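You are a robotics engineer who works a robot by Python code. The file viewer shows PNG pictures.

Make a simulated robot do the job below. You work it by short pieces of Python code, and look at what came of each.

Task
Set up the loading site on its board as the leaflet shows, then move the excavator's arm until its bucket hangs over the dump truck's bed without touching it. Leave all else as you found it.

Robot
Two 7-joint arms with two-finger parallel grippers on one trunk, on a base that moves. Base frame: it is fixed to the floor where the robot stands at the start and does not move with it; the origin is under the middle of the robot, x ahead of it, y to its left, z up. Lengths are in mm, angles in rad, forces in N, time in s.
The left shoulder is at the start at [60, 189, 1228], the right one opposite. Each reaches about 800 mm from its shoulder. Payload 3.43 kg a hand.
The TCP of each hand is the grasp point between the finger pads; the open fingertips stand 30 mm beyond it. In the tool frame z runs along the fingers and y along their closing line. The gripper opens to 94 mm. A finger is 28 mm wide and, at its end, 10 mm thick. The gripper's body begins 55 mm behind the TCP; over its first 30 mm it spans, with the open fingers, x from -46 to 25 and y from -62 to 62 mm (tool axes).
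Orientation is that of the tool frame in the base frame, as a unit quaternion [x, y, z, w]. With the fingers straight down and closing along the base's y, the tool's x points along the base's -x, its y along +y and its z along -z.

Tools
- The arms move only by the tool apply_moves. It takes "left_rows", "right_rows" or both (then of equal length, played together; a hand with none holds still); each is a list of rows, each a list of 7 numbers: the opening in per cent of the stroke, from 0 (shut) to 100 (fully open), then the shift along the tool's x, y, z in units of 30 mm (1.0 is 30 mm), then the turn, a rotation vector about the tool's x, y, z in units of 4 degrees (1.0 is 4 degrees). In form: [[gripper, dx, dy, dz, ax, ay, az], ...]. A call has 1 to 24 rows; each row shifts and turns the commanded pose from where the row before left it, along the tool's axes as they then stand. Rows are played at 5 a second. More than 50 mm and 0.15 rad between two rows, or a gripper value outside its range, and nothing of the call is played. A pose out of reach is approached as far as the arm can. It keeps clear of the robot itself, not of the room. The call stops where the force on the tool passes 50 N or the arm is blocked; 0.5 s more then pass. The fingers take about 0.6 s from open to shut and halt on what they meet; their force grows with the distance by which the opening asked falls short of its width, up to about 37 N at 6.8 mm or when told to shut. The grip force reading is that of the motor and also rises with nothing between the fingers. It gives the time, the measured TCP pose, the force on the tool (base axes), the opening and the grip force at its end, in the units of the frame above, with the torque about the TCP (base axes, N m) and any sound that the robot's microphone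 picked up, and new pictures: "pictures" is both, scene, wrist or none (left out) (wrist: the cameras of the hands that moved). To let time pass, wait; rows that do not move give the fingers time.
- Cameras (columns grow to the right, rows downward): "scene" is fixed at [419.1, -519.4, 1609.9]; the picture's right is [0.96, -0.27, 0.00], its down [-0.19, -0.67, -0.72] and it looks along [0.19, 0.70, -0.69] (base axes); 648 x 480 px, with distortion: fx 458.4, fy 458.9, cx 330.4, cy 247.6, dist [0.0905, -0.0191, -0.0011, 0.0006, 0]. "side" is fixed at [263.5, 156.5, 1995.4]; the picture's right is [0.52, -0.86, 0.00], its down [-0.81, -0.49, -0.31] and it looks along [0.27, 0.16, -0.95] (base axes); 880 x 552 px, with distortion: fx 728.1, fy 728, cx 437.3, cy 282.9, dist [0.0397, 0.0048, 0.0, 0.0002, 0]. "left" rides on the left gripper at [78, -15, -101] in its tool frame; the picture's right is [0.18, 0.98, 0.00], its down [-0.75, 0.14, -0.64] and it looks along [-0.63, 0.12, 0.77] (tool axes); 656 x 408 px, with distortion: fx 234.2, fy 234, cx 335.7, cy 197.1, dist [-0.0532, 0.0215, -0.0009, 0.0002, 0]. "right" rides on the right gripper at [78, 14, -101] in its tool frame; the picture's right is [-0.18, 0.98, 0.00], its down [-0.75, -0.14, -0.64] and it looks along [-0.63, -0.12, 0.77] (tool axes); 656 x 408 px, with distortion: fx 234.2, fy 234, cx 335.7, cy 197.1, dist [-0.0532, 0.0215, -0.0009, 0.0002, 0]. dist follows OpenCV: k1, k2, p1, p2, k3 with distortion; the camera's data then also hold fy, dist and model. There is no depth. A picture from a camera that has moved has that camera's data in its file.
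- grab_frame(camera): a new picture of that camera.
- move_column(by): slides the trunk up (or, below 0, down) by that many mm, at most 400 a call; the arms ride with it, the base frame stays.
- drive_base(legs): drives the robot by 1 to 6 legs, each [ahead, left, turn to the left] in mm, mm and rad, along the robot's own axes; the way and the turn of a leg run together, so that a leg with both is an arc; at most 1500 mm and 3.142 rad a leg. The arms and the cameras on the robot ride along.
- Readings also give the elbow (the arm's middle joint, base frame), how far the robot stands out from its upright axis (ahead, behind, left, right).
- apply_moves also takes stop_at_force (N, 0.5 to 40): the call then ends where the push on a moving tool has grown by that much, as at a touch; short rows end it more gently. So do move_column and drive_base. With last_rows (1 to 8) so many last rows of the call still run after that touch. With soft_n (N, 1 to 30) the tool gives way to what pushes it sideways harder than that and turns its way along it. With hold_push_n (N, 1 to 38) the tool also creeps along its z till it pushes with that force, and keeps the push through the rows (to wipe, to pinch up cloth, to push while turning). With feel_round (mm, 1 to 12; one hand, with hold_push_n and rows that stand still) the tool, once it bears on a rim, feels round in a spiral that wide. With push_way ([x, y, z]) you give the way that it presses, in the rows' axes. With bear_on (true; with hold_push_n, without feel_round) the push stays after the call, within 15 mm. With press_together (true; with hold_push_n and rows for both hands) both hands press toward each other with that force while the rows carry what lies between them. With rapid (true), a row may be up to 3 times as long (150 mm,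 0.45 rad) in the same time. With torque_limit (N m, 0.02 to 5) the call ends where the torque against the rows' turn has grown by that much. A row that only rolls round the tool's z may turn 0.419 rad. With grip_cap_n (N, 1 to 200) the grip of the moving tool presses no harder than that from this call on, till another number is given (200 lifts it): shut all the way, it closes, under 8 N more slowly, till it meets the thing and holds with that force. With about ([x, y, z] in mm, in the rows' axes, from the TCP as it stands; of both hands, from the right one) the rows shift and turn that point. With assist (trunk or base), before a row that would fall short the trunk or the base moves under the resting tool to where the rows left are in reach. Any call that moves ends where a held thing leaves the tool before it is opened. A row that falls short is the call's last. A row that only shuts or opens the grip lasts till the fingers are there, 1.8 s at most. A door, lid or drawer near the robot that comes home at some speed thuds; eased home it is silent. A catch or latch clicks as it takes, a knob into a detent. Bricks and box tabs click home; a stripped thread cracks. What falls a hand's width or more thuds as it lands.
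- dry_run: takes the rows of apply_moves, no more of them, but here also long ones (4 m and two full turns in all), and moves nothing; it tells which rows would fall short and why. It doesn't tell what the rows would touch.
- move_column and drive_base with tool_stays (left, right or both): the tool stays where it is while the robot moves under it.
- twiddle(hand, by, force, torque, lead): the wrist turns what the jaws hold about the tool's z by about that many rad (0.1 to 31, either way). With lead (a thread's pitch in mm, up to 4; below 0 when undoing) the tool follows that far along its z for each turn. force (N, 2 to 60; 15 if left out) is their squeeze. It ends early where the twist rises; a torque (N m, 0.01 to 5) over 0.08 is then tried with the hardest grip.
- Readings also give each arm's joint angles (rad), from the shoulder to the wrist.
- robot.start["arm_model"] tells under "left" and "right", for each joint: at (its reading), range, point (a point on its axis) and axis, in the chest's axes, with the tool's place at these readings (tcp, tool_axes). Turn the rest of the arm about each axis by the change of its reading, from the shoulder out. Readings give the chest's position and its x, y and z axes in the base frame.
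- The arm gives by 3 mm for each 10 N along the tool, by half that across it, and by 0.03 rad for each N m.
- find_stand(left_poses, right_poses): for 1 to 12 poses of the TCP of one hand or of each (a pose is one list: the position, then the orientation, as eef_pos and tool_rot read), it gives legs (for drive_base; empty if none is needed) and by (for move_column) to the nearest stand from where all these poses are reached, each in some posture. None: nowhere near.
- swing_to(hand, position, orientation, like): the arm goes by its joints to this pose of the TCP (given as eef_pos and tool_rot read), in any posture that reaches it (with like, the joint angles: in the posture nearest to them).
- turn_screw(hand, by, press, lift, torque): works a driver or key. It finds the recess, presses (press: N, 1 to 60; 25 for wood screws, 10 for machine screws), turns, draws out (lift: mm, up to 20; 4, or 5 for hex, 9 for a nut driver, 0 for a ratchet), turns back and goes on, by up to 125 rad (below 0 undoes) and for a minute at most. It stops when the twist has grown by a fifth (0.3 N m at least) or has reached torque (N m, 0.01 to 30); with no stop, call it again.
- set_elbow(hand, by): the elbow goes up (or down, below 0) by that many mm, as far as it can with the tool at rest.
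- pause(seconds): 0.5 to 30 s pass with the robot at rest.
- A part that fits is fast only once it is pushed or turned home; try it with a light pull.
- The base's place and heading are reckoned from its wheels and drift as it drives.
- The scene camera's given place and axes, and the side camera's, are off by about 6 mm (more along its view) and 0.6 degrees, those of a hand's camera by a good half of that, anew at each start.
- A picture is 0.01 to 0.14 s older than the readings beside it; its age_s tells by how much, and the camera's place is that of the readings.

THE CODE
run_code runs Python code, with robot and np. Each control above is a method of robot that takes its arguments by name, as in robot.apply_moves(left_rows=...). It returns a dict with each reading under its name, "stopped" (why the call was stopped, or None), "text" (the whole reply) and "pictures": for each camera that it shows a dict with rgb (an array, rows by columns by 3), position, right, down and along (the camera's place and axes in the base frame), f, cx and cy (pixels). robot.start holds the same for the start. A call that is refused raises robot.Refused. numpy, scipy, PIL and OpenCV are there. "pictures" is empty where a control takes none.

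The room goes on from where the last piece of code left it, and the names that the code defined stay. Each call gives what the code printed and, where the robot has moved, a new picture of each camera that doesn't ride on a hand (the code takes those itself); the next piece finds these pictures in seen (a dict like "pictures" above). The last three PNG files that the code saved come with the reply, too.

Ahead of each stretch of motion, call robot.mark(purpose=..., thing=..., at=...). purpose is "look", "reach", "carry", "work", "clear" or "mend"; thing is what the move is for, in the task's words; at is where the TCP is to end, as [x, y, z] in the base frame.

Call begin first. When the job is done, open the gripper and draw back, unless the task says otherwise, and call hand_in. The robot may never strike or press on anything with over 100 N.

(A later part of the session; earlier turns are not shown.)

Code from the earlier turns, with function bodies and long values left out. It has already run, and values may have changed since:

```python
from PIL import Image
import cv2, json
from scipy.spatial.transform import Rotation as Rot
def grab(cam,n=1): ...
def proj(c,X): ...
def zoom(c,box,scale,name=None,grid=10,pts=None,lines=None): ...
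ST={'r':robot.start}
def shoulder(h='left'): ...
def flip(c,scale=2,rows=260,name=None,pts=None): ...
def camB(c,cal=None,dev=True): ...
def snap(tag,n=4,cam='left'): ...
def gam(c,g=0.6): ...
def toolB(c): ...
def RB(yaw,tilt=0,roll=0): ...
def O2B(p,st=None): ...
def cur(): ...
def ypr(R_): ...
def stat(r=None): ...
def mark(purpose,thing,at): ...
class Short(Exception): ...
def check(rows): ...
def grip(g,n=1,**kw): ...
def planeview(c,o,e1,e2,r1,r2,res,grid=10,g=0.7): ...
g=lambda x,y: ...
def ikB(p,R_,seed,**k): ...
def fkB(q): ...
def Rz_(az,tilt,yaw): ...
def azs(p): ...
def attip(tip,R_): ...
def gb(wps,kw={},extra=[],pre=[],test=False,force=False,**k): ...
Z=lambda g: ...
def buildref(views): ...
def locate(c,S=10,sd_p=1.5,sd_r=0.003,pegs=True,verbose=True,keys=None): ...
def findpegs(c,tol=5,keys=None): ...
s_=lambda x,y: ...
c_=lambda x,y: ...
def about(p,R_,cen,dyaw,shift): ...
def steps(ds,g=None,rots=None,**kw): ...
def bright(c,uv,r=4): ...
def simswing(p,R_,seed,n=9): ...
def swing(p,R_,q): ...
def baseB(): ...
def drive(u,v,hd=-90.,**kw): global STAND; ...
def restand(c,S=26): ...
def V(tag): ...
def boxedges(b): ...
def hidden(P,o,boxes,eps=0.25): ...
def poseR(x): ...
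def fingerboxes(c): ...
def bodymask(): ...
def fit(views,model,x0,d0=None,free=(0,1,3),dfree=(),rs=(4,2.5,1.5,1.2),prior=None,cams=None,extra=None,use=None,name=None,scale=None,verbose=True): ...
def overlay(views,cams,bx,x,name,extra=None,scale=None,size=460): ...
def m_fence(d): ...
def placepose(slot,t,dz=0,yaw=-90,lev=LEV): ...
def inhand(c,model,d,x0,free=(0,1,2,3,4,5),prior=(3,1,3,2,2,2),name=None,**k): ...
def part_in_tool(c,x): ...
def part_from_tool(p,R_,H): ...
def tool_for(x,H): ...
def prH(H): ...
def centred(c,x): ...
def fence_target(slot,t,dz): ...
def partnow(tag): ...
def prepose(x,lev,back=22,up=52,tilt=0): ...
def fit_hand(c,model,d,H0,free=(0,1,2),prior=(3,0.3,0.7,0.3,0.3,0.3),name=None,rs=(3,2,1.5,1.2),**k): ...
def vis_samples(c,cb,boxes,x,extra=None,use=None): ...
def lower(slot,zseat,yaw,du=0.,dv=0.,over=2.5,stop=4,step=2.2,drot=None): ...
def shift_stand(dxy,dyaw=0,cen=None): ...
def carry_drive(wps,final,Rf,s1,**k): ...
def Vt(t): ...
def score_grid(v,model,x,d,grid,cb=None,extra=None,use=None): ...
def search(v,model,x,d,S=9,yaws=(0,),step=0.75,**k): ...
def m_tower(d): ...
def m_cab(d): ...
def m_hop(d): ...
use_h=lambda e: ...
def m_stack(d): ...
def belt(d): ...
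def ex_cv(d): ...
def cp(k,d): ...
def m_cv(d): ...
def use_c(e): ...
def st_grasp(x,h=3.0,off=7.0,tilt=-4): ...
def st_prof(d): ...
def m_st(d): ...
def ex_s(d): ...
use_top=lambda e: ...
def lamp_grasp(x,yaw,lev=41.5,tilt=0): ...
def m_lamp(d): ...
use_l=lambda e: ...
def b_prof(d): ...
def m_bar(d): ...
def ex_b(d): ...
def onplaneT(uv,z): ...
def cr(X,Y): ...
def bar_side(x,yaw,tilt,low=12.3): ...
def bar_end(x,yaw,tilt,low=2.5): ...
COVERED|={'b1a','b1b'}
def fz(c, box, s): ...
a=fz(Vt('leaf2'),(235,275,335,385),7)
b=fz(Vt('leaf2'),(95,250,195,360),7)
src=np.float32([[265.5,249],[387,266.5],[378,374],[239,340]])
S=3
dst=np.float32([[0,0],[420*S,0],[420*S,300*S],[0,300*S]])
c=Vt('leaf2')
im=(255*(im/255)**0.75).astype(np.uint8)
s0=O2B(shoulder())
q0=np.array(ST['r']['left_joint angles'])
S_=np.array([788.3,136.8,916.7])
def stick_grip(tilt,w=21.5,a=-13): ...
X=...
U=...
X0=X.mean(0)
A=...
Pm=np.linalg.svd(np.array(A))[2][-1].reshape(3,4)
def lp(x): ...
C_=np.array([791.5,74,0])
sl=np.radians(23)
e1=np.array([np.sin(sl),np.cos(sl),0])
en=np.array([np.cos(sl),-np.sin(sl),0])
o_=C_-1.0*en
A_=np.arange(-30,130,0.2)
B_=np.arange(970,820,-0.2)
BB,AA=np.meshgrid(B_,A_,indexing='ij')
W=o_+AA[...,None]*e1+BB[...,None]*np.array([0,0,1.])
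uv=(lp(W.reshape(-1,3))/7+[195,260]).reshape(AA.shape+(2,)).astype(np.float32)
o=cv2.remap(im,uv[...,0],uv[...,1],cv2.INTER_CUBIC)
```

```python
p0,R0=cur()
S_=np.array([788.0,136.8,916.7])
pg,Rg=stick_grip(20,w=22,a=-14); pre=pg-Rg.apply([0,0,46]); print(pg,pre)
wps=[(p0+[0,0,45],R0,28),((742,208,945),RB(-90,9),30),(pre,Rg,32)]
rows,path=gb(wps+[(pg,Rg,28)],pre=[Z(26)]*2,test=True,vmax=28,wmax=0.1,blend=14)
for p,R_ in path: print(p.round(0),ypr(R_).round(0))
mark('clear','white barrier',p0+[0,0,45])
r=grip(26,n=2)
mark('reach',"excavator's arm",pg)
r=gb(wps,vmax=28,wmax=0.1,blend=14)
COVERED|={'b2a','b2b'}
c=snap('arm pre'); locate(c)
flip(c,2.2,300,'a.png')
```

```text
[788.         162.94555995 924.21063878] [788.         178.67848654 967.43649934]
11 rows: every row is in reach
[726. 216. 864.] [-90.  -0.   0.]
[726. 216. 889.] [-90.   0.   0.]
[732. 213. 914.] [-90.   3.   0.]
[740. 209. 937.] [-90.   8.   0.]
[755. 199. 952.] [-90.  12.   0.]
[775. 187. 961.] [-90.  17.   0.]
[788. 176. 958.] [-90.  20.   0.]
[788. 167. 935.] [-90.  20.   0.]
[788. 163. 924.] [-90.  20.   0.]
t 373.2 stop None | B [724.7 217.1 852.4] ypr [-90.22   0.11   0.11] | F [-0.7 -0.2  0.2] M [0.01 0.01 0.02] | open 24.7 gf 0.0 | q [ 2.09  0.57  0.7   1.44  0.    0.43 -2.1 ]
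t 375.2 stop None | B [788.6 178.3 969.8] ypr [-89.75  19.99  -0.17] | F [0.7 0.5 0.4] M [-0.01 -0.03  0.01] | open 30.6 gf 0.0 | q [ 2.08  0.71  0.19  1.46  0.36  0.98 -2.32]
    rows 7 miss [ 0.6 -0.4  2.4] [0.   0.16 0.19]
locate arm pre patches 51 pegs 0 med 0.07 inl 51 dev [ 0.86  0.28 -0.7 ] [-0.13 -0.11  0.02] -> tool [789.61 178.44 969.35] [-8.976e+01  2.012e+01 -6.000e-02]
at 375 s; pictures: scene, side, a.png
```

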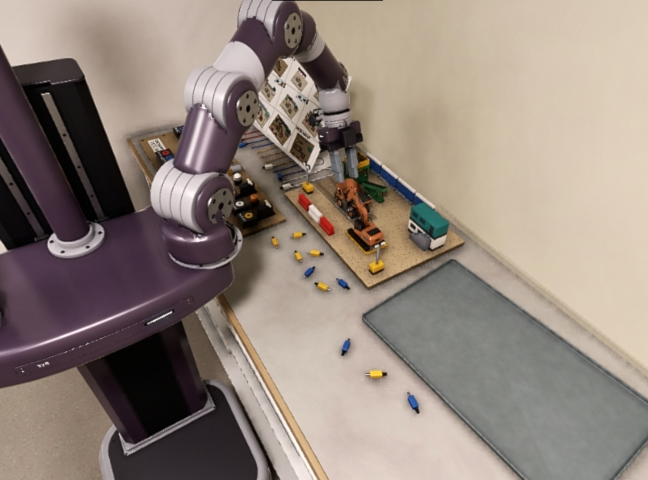

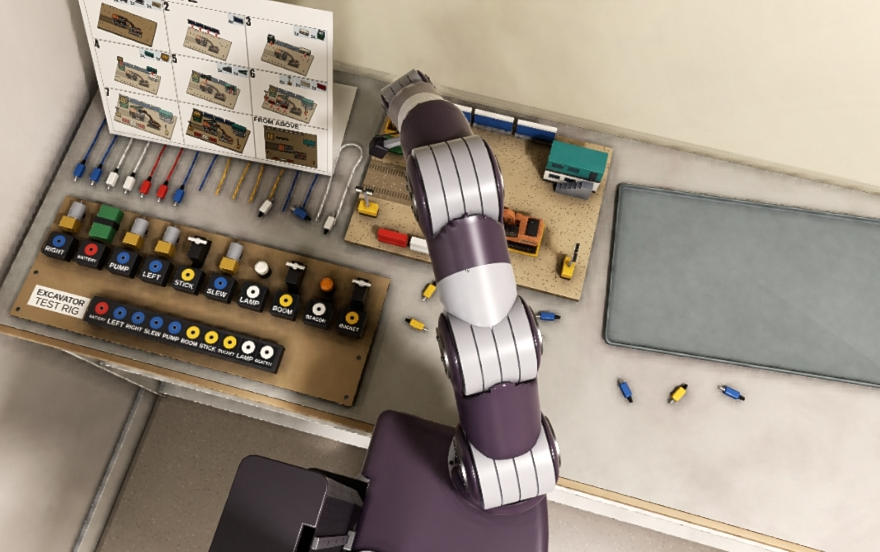

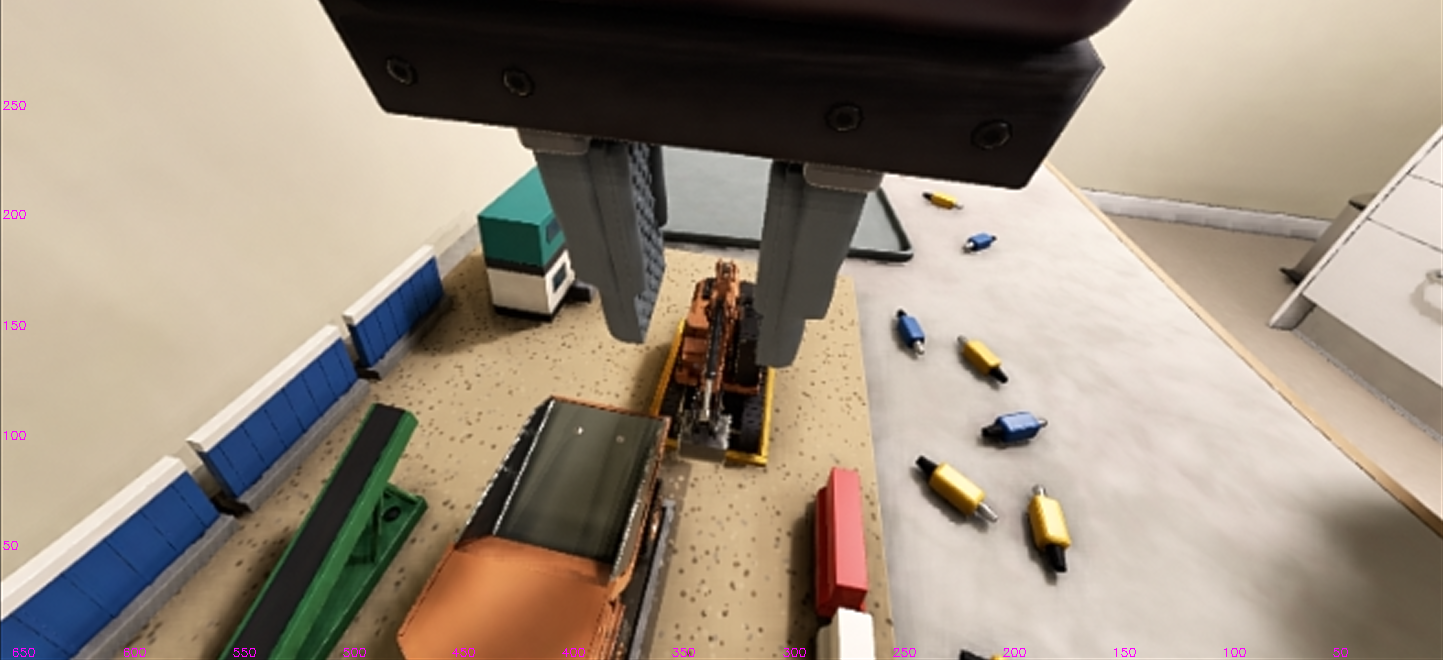

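```python
cb=camB(c)
A1_=np.array([0,146.5,928.]); A2_=np.array([0,169.5,897.5]); dv_=(A1_-A2_)/np.linalg.norm(A1_-A2_)
a=planeview(cb,A2_,(1,0,0),dv_,(765,815),(-25,50),0.1,grid=5,g=0.6)
b=planeview(cb,(0,0,862),(1,0,0),(0,1,0),(760,880),(105,255),0.2,grid=10)
Image.fromarray(np.hstack([a,b])).save('a.png')
d=planeview(cb,(0,0,813),(1,0,0),(0,1,0),(740,850),(0,140),0.16,grid=10); Image.fromarray(d).save('b.png')
```

```text
at 375 s; pictures: a.png, b.png
```

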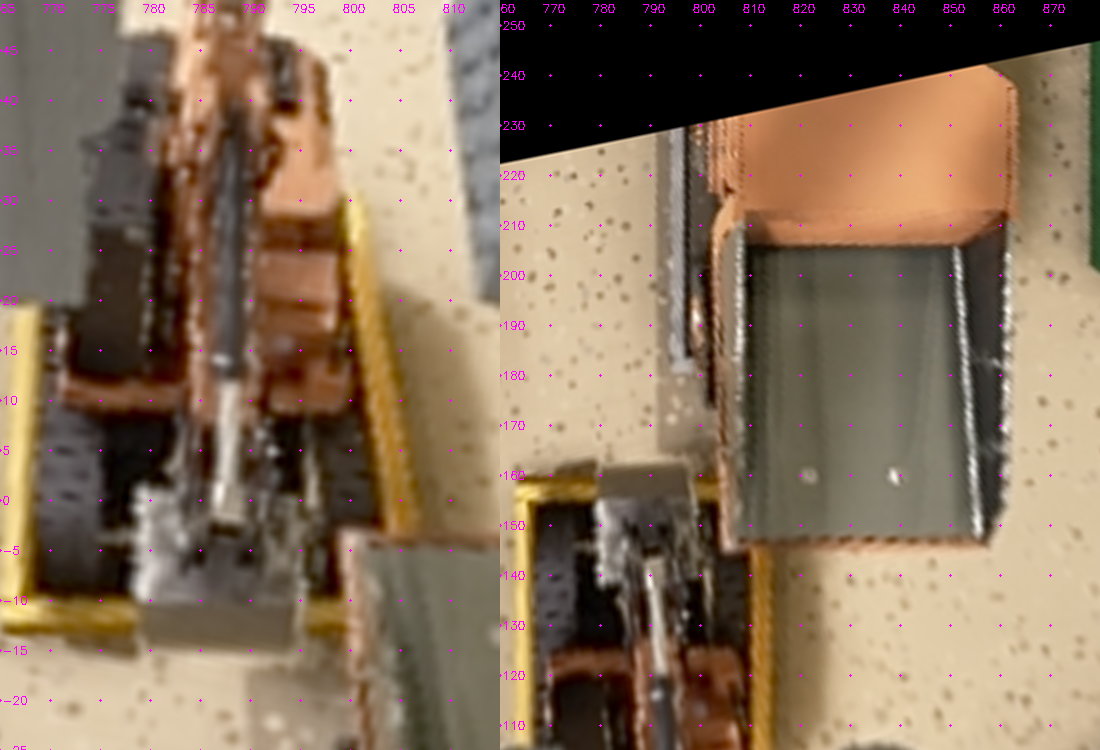

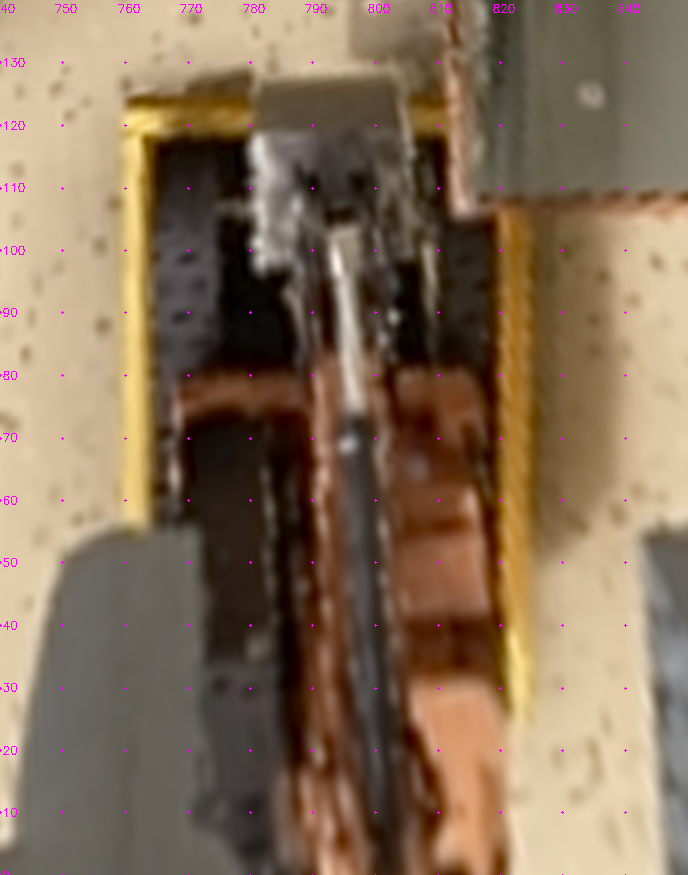

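```python
AX=np.array([791.8,74.,0]); SL0=2.4
def arm_pt(v,z,sl):   # a point of the arm's plane, given as if the house pointed along +v
    return AX+Rot.from_euler('z',np.radians(sl)).apply([0,v-74,z])
def grip_pose(th,sl,tilt=20,w=22,a=-14,S=(136.8,916.7)):
    t=np.radians(tilt-th); vv=S[0]+w*np.cos(t)+a*np.sin(t); zz=S[1]-w*np.sin(t)+a*np.cos(t)
    R_=RB(-90+sl,tilt-th); return attip(arm_pt(vv,zz,sl),R_),R_
pg,Rg=grip_pose(0,SL0); print(pg,ypr(Rg))
mark('reach',"excavator's arm",pg)
r=gb([(pg,Rg,24)],vmax=12,blend=6,kw=dict(stop_at_force=4))
c=snap('arm at'); locate(c); print(toolB(c)[0]-pg)
flip(c,2.2,300,'a.png')
cb=camB(c)
a=planeview(cb,A2_,(1,0,0),dv_,(765,815),(-25,50),0.1,grid=5,g=0.6); Image.fromarray(a).save('b.png')
```

```text
[788.07534653 162.86753958 924.21063878] [-87.6  20.    0. ]
t 378.3 stop None | B [786.4 161.4 923. ] ypr [-87.87  19.58  -0.12] | F [-1.   0.3 -0.4] M [-0.01  0.01  0.  ] | open 23.4 gf 0.0 | q [ 2.05  0.75  0.26  1.49  0.42  0.84 -2.33]
    rows 5 miss [-1.6 -1.4 -1.2] [ 0.41  0.13 -0.31]
locate arm at patches 38 pegs 0 med 0.07 inl 37 dev [0.95 0.96 0.08] [-0.16 -0.12  0.11] -> tool [787.75 162.23 923.44] [-8.781e+01  1.974e+01  1.000e-02]
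[-0.32951414 -0.63714329 -0.77342135]
at 378 s; pictures: scene, side, a.png, b.png
```

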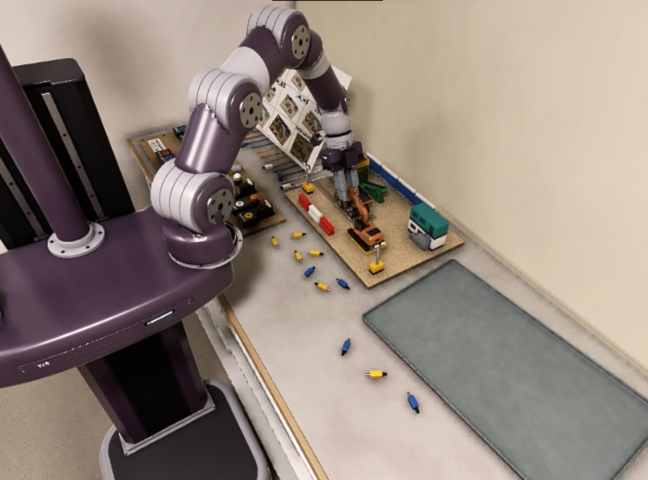

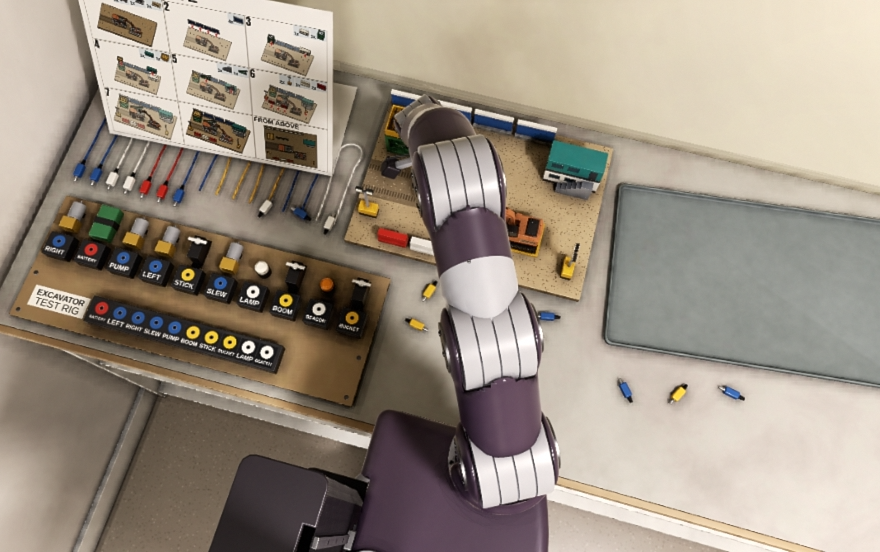

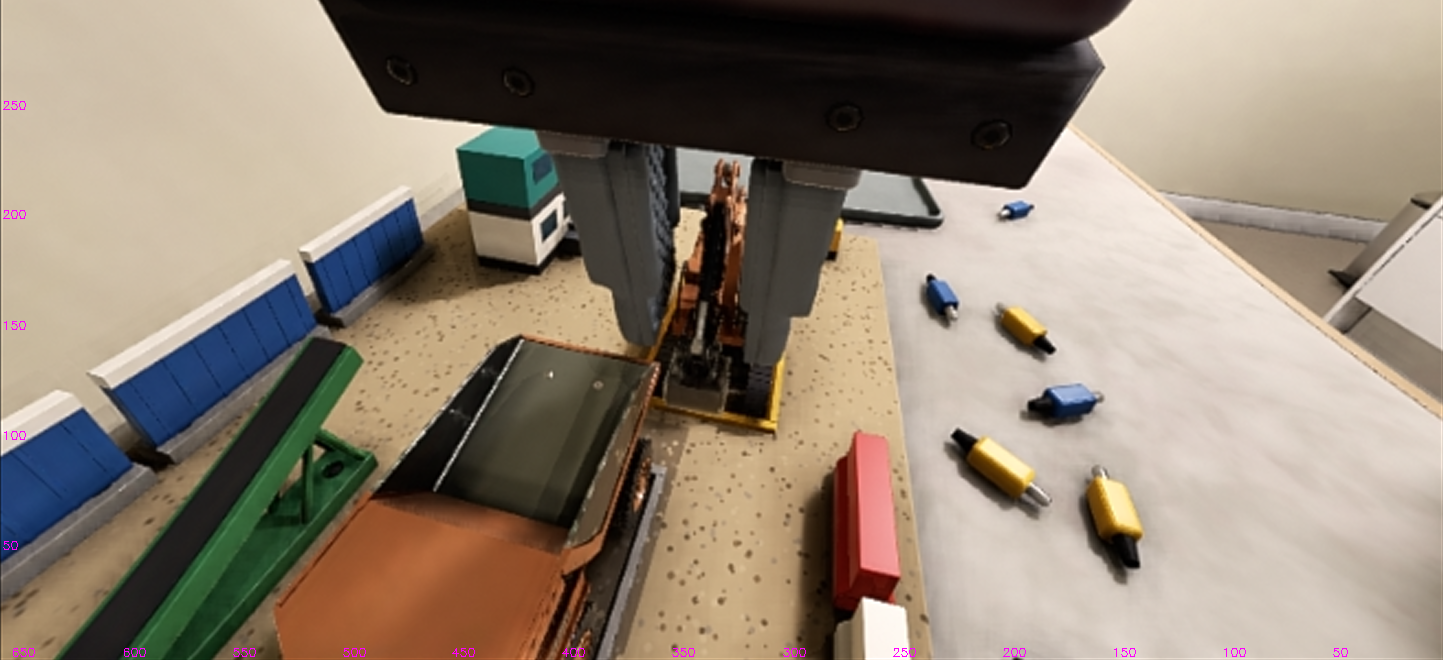

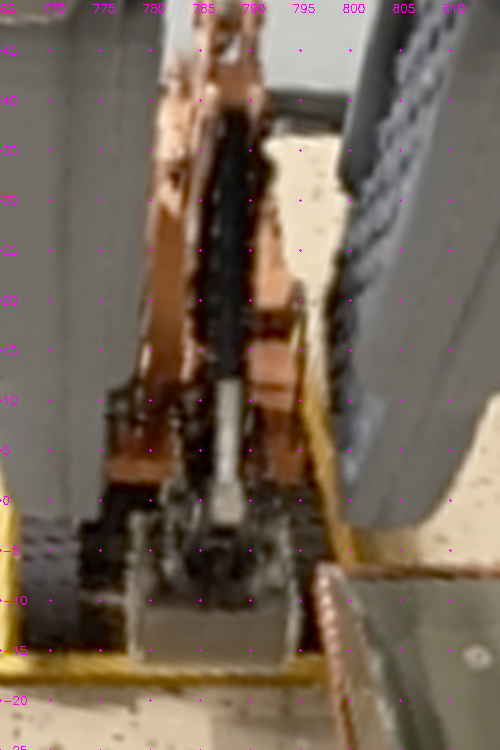

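```python
r=grip(0,grip_cap_n=12)
c=snap('arm held'); locate(c); print(toolB(c)[0]-pg)
cb=camB(c)
a=planeview(cb,A2_,(1,0,0),dv_,(765,815),(-25,50),0.1,grid=5,g=0.6)
cs=grab('scene',4); cs['fixed']='scene'
b=zoom(cs,(315,170,400,260),750/90,grid=0)
Image.fromarray(np.hstack([a,b[:750]])).save('b.png')
```

```text
t 379.6 stop None | B [786.8 163.  923.5] ypr [-8.799e+01  1.998e+01  1.000e-02] | F [-0.3  0.4  0.5] M [-0.    0.02 -0.01] | open 8.5 gf 23.5 | q [ 2.06  0.76  0.26  1.48  0.43  0.84 -2.34]
locate arm held patches 48 pegs 0 med 0.08 inl 46 dev [ 0.26 -0.27 -0.95] [-0.19 -0.14  0.19] -> tool [787.62 162.57 922.95] [-87.84  20.17   0.15]
[-0.45325668 -0.29607613 -1.26496071]
at 380 s; pictures: scene, side, b.png
```

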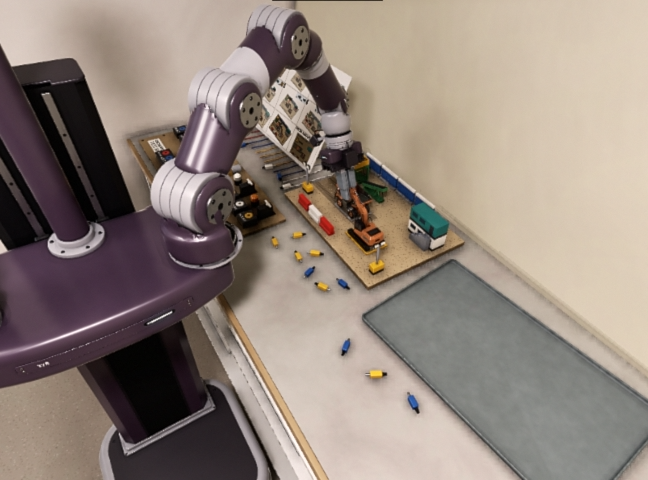

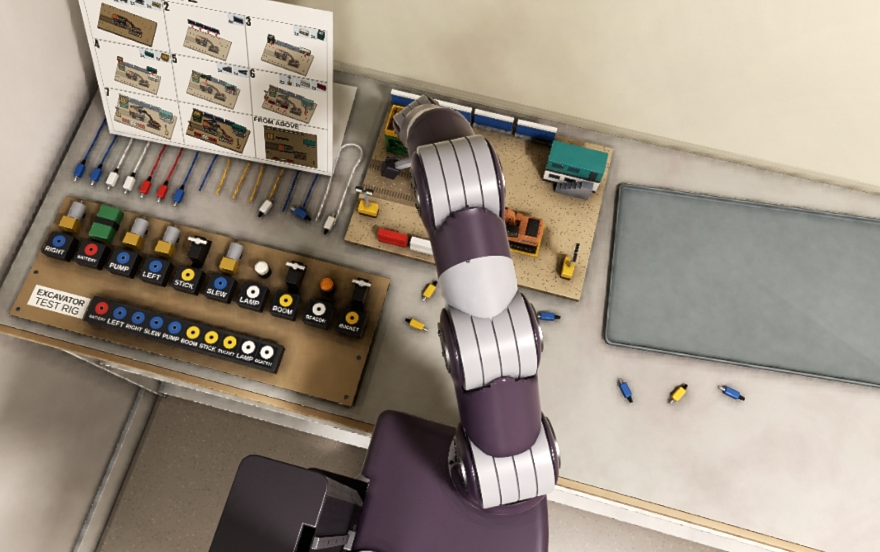

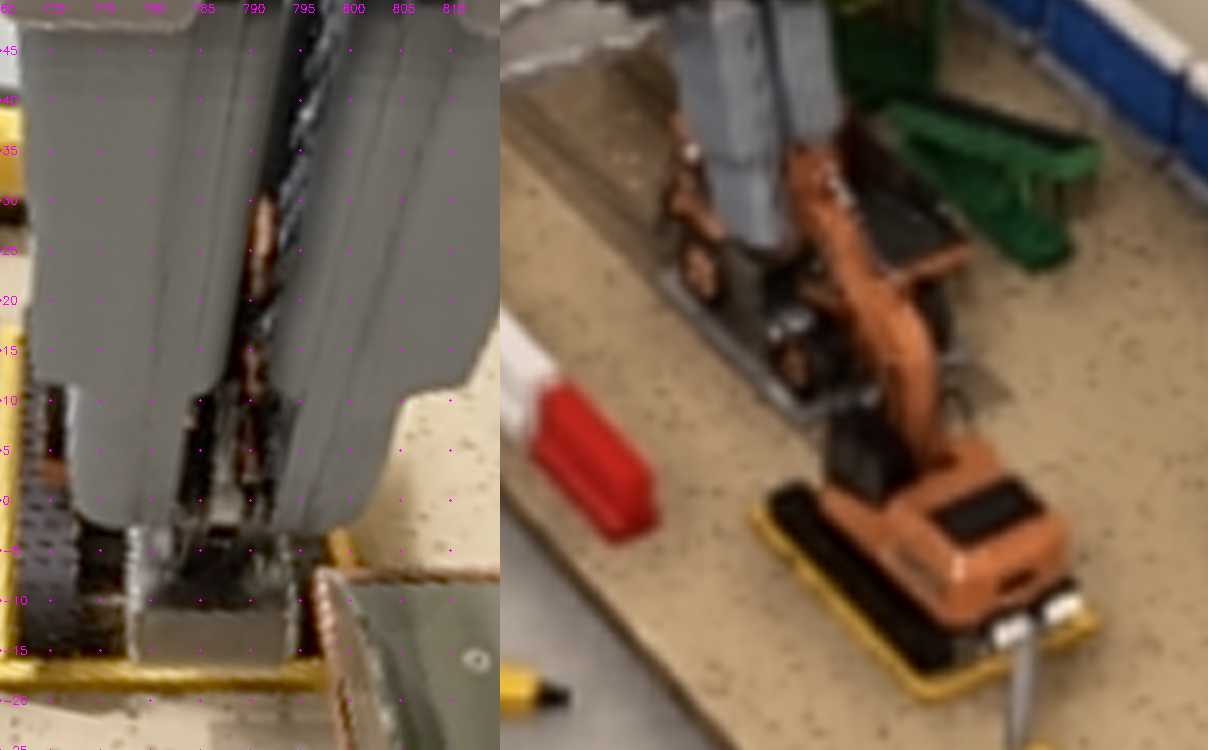

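```python
cs0=cs; side0=grab('side',4); side0['fixed']='side'
def orbit(cen,axis,deg,n,lift=np.zeros(3),**kw):
    p,R_=cur(); ds=[];rs=[]; axis=np.asarray(axis,float)/np.linalg.norm(axis); Q=Rot.from_rotvec(np.radians(deg/n)*axis)
    for i in range(n):
        pn=cen+Q.apply(p-cen); ds.append(pn-p+np.asarray(lift)/n); rs.append(axis*deg/n); p=pn
    orbit.goal=p+lift
    return steps(ds,rots=rs,**kw)
Sp=arm_pt(136.8,916.7,SL0); nrm=np.array([np.cos(np.radians(SL0)),np.sin(np.radians(SL0)),0])
pa,Ra=toolB(c); Sl=Ra.inv().apply(Sp-pa)   # the stick's pivot in the tool frame
mark('work',"excavator's arm",grip_pose(15,SL0)[0])
r=orbit(Sp,nrm,15,5,stop_at_force=5)
def report(tag):
    global c,cs
    c=snap(tag); p,R_=locate(c); print('pivot now',(p+R_.apply(Sl)).round(2),'was',Sp.round(2))
    cs=grab('scene',4); cs['fixed']='scene'
    Image.fromarray(np.hstack([zoom(cs0,(315,160,400,260),7,grid=0),zoom(cs,(315,160,400,260),7,grid=0)])).save('b.png')
    flip(c,2.2,300,'a.png')
report('arm 15')
```

```text
t 381.0 stop None | B [788.3 160.1 929.6] ypr [-8.773e+01  4.550e+00 -7.000e-02] | F [-0.5  0.2  0.6] M [ 0.03  0.02 -0.05] | open 8.5 gf 24.3 | q [ 1.94  0.66  0.28  1.58  0.13  0.65 -2.  ]
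locate arm 15 patches 50 pegs 0 med 0.07 inl 50 dev [ 0.24  0.17 -0.33] [-0.16 -0.01  0.14] -> tool [788.72 160.09 929.55] [-8.759e+01  4.700e+00 -7.000e-02]
pivot now [790.22 136.87 916.63] was [789.17 136.74 916.7 ]
at 381 s; pictures: scene, side, b.png, a.png
```

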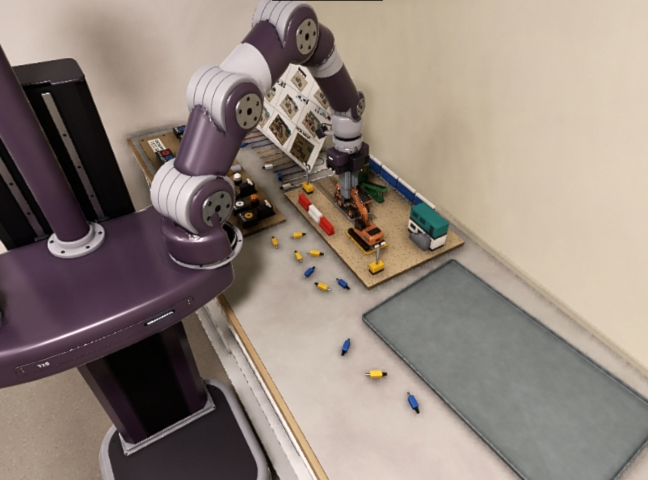

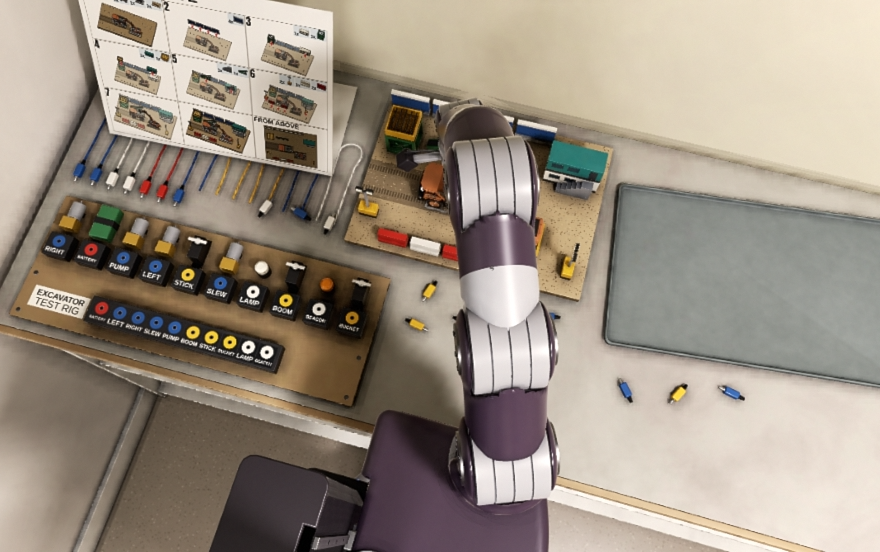

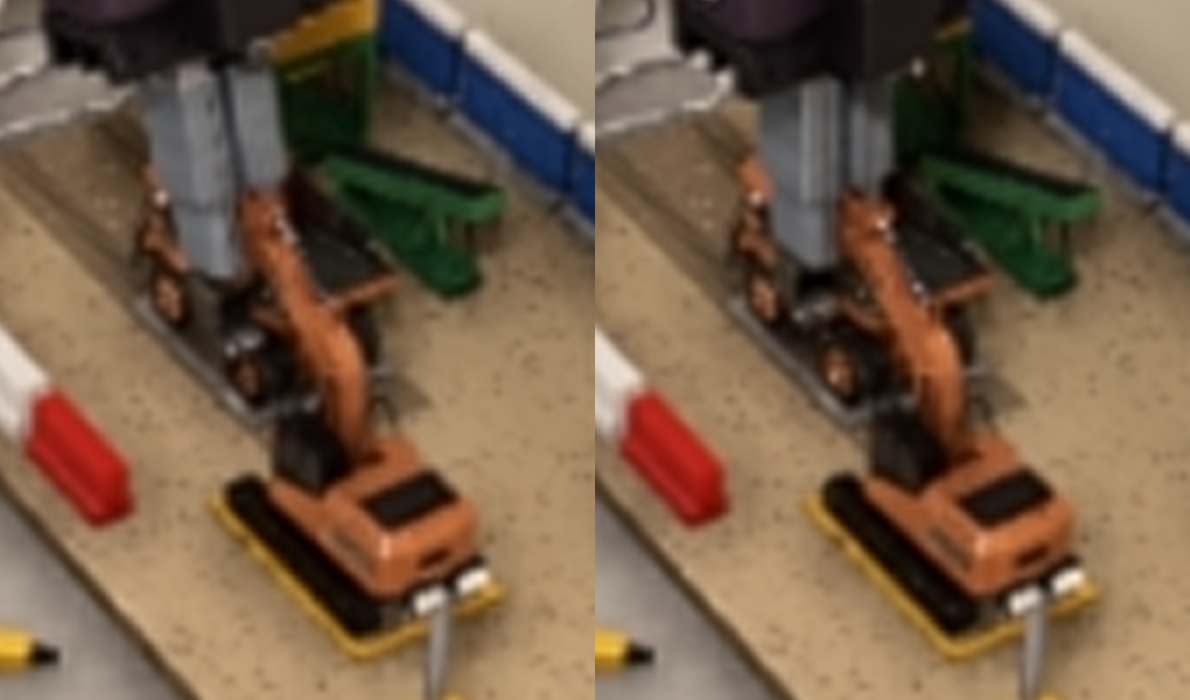

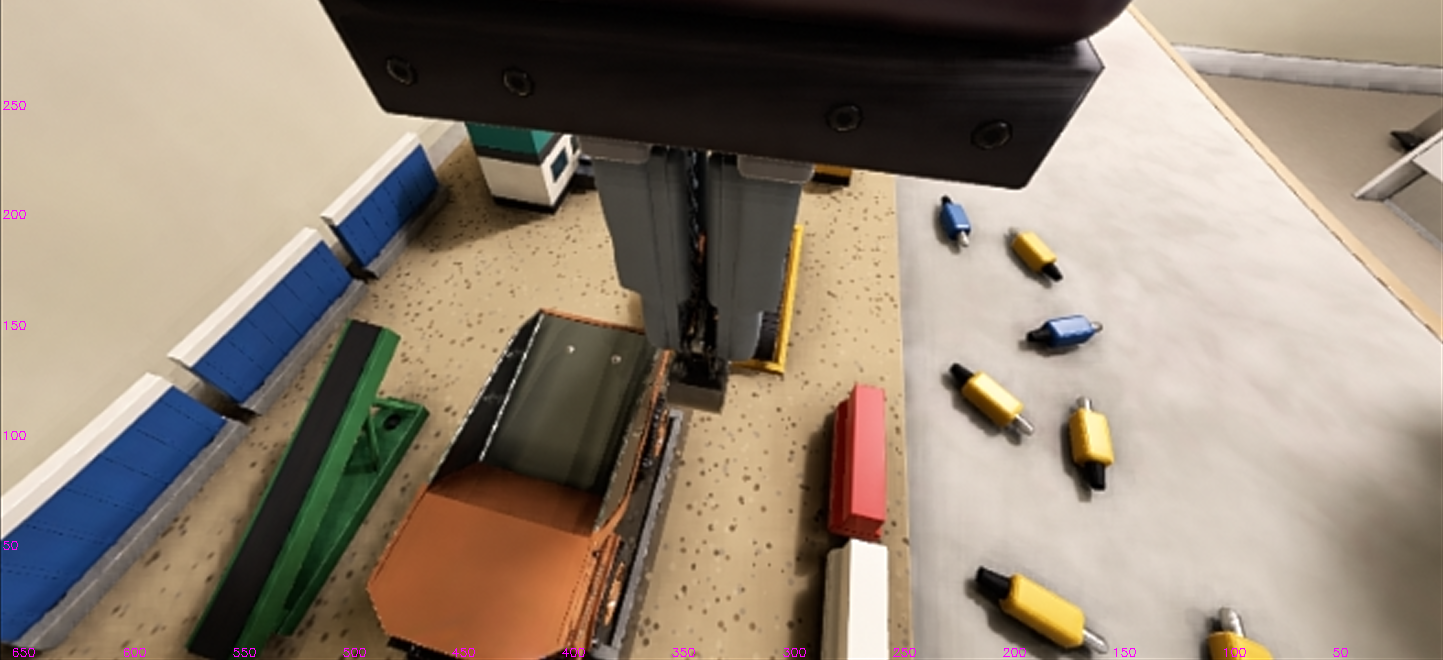

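```python
p,R_=toolB(c); Sn=p+R_.apply(Sl)
mark('work',"excavator's arm",grip_pose(42,SL0)[0])
r=orbit(Sn,nrm,26.5,8,lift=(Sp-Sn)*0.7,stop_at_force=5)
report('arm 42')
```

```text
t 383.1 stop None | B [787.7 150.8 940.8] ypr [-8.778e+01 -2.156e+01 -4.000e-02] | F [ 0.5 -1.7  3.9] M [-0.31  0.02  0.06] | open 8.6 gf 25.0 | q [ 1.7   0.57  0.37  1.63 -0.66  0.64 -1.12]
locate arm 42 patches 50 pegs 0 med 0.07 inl 48 dev [ 0.7  -0.61 -0.19] [ 0.   -0.03  0.07] -> tool [788.78 150.4  939.25] [-8.774e+01 -2.137e+01 -5.000e-02]
pivot now [789.9  135.22 917.42] was [789.17 136.74 916.7 ]
at 384 s; pictures: scene, side, b.png, a.png
```

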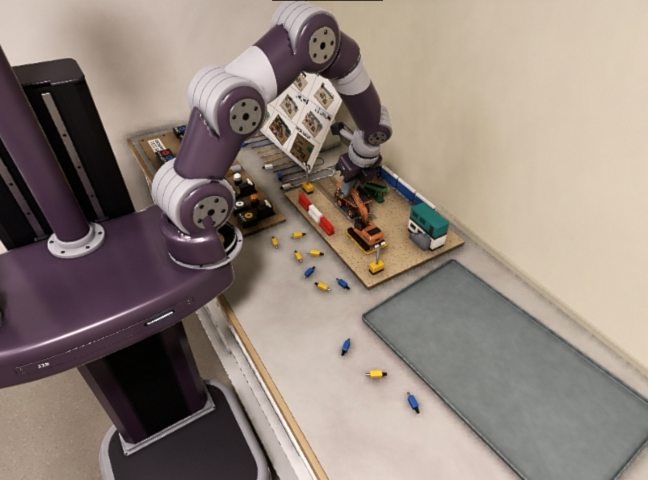

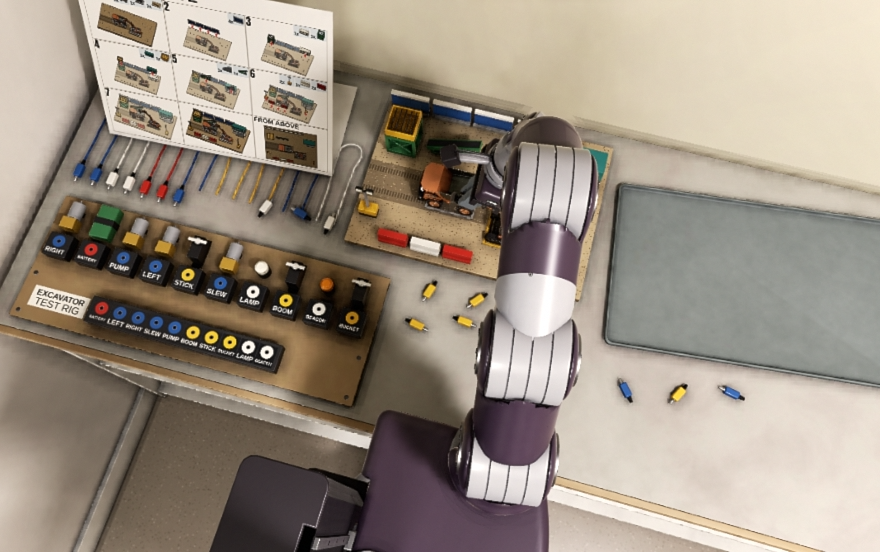

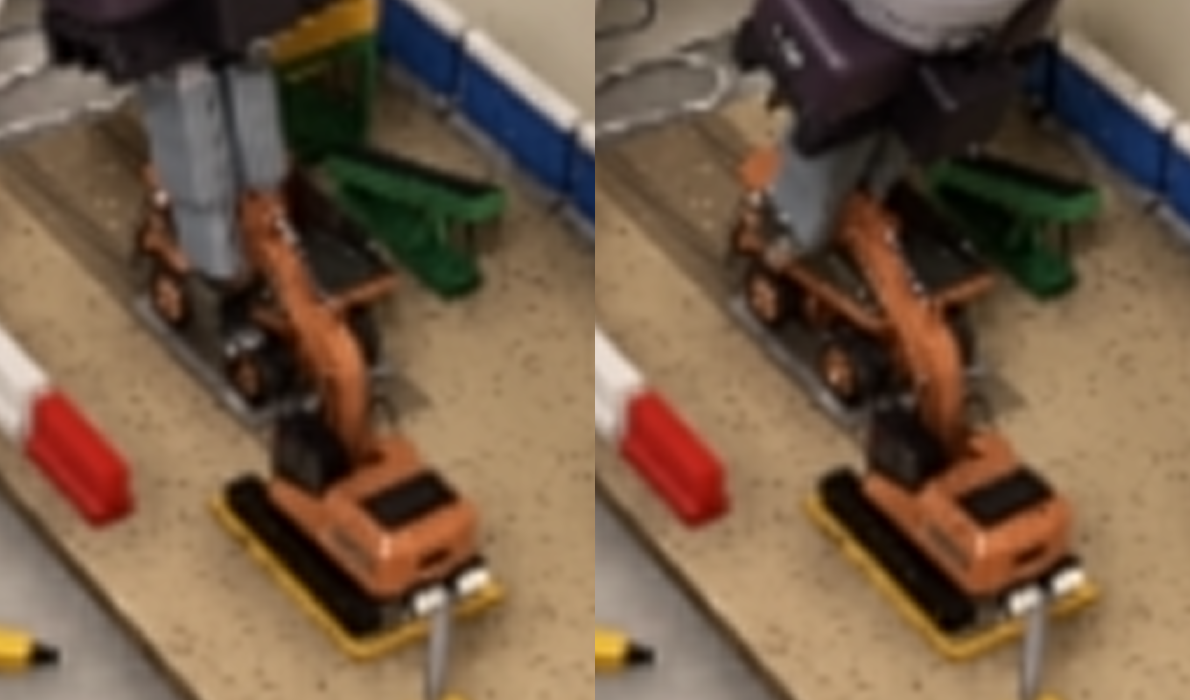

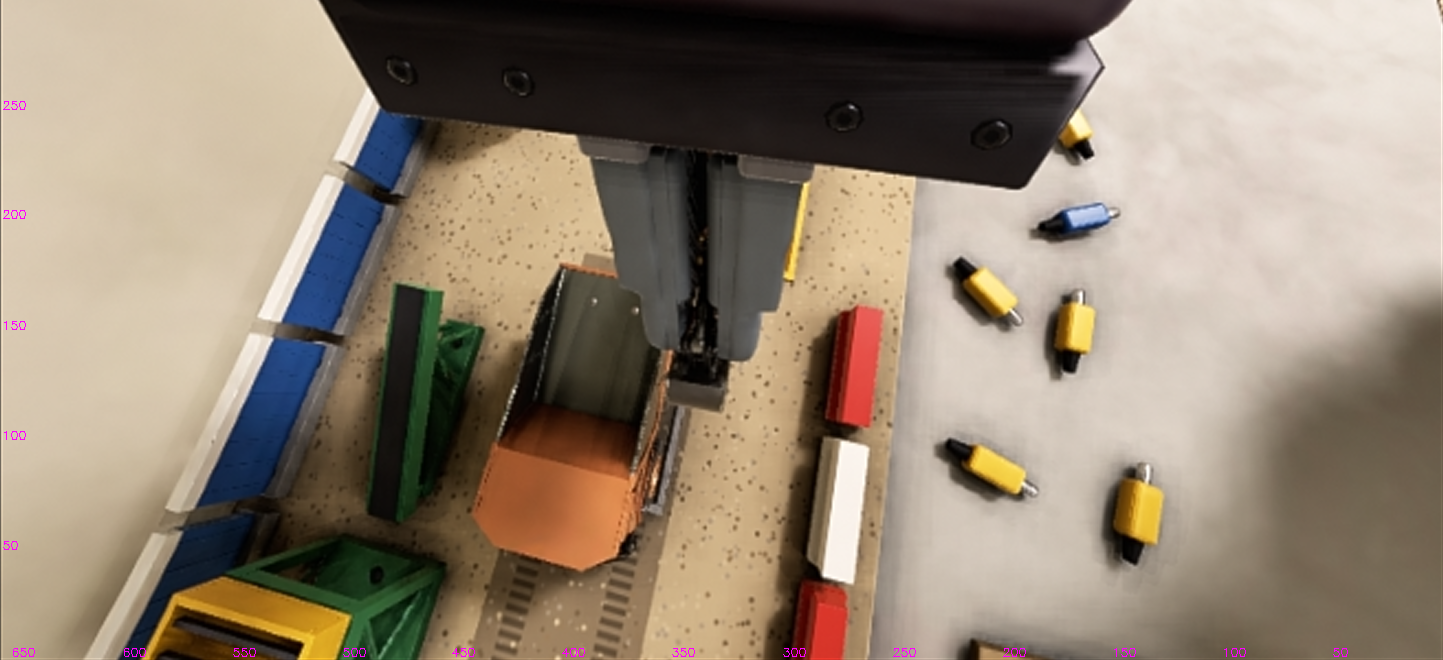

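```python
p,R_=toolB(c); Sn=p+R_.apply(Sl)
mark('work',"excavator's arm",grip_pose(38.5,SL0)[0])
r=orbit(Sn,nrm,-3,2,lift=(Sp-Sn)*0.7)
report('arm 39')
```

```text
t 384.5 stop None | B [789.1 154.4 937.7] ypr [-87.95 -18.96  -0.13] | F [ 1.  -1.   0.2] M [-0.01  0.02  0.01] | open 8.6 gf 24.3 | q [ 1.74  0.58  0.36  1.63 -0.59  0.62 -1.2 ]
locate arm 39 patches 52 pegs 0 med 0.05 inl 48 dev [-0.43 -0.55 -0.01] [-0.03  0.    0.14] -> tool [788.77 153.7  937.74] [-87.82 -18.95  -0.14]
pivot now [789.89 137.6  916.57] was [789.17 136.74 916.7 ]
at 385 s; pictures: scene, side, b.png, a.png
```

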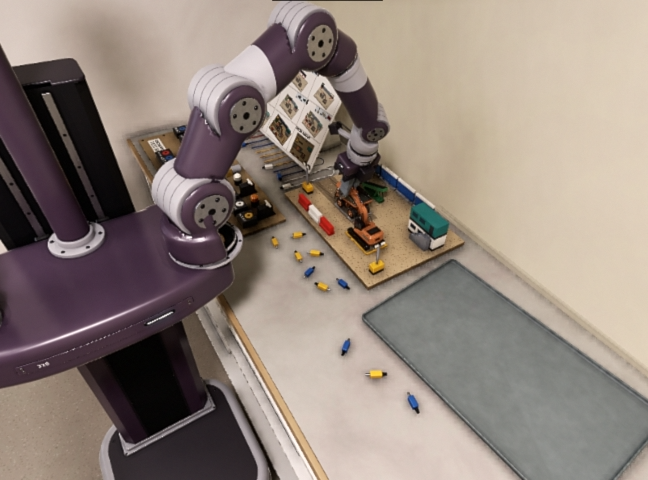

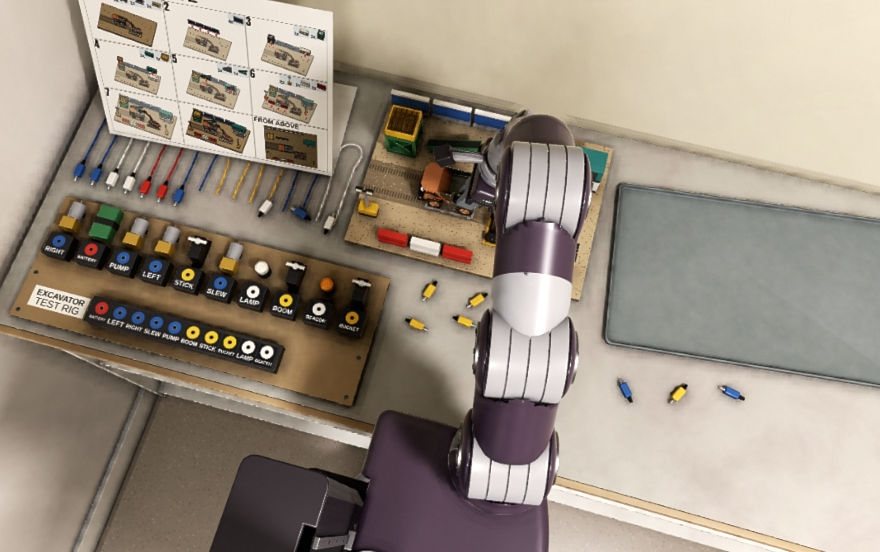

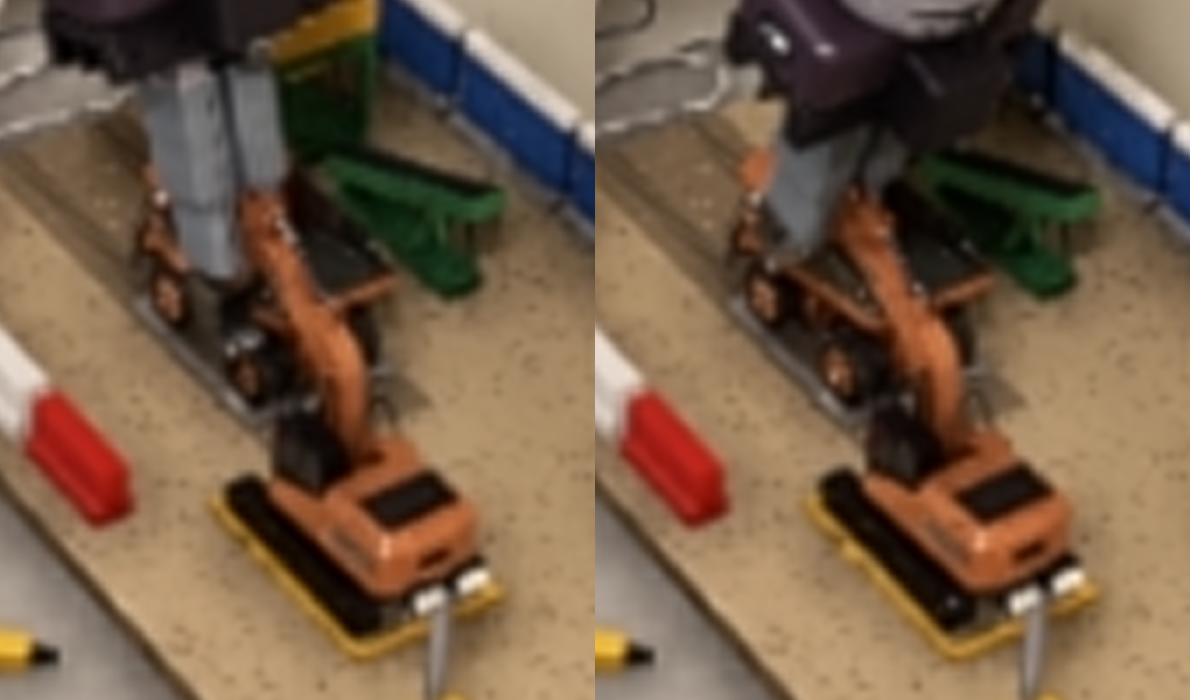

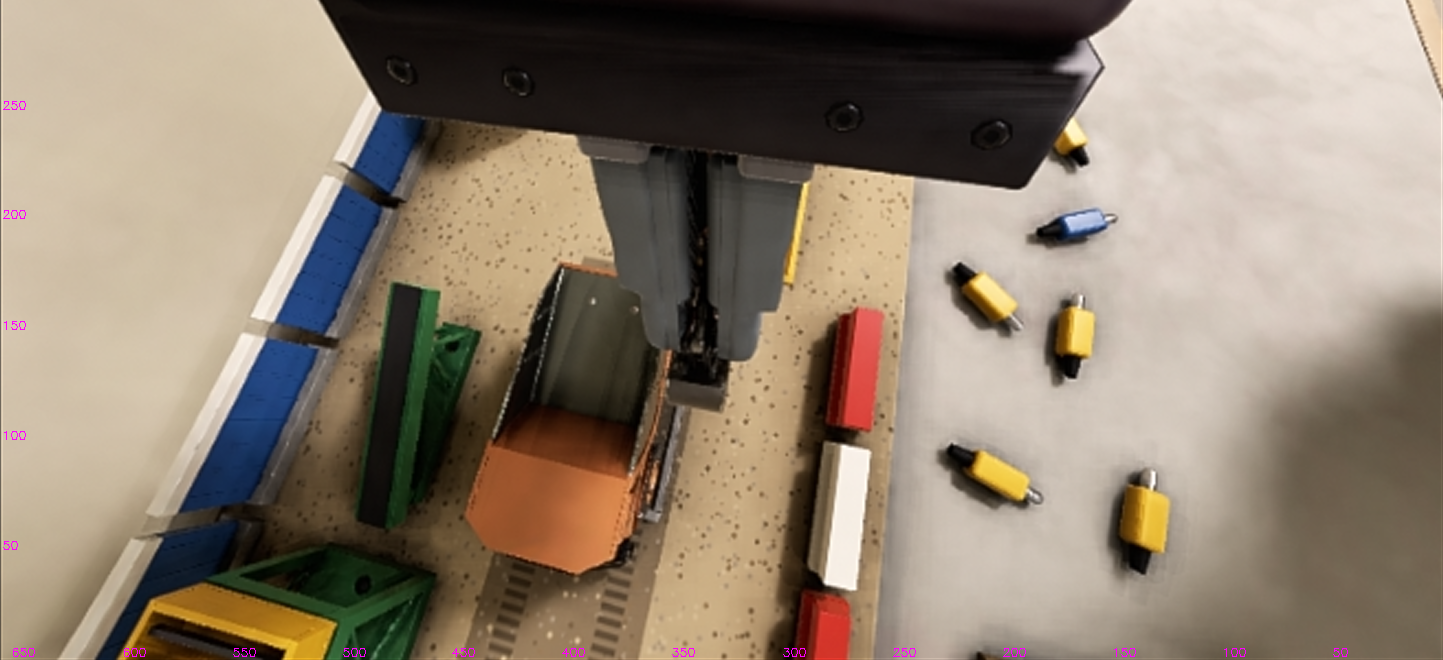

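```python
def shift_at(a,b,xy,r=4):
    A=cv2.resize(a['f32'][xy[1]-r:xy[1]+r+1,xy[0]-r:xy[0]+r+1],None,fx=10,fy=10,interpolation=cv2.INTER_CUBIC)
    B=cv2.resize(b['f32'][xy[1]-r-3:xy[1]+r+4,xy[0]-r-3:xy[0]+r+4],None,fx=10,fy=10,interpolation=cv2.INTER_CUBIC)
    m=cv2.matchTemplate(B.astype(np.float32),A.astype(np.float32),cv2.TM_CCOEFF_NORMED); _,s,_,l=cv2.minMaxLoc(m); return (l[0]-30)/10,(l[1]-30)/10,round(s,3)
def cmp(a,b):
    for n,xy,r_ in [('track front',(351,228),3),('track rear',(367,248),3),('house top',(374,231),5),('cab',(358,226),4),('house rear',(370,242),3),('barrier',(326,226),6),('truck wheel',(339,203),3)]: print(n,shift_at(a,b,xy,r_))
cmp(cs0,cs)
Image.fromarray(np.hstack([zoom(gam(cs0,.6),(340,210,392,260),13,grid=10),zoom(gam(cs,.6),(340,210,392,260),13,grid=10)])).save('b.png')
cb=camB(cs); print(proj(cb,np.array([[768,115,820],[768,115,821],[768,116,820],[769,115,820.]])).round(2))
ims=[planeview(camB(Vt(t)),(u,0,0),(0,1,0),(0,0,1),(135,255),(835,895),0.15) for t,u in [('b1 rel',806.5),('l2 hover',806.5)]]
Image.fromarray(np.vstack(ims)).save('a.png')
```

```text
track front (-0.2, -0.9, 0.991)
track rear (-0.2, -0.6, 0.89)
house top (-0.2, -0.9, 0.989)
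cab (-0.1, -1.0, 0.971)
house rear (0.0, -0.9, 0.98)
barrier (0.0, 0.0, 0.996)
truck wheel (0.0, 0.1, 0.955)
[[349.08 230.54]
 [349.1  230.25]
 [348.87 230.32]
 [349.41 230.41]]
at 385 s; pictures: b.png, a.png
```

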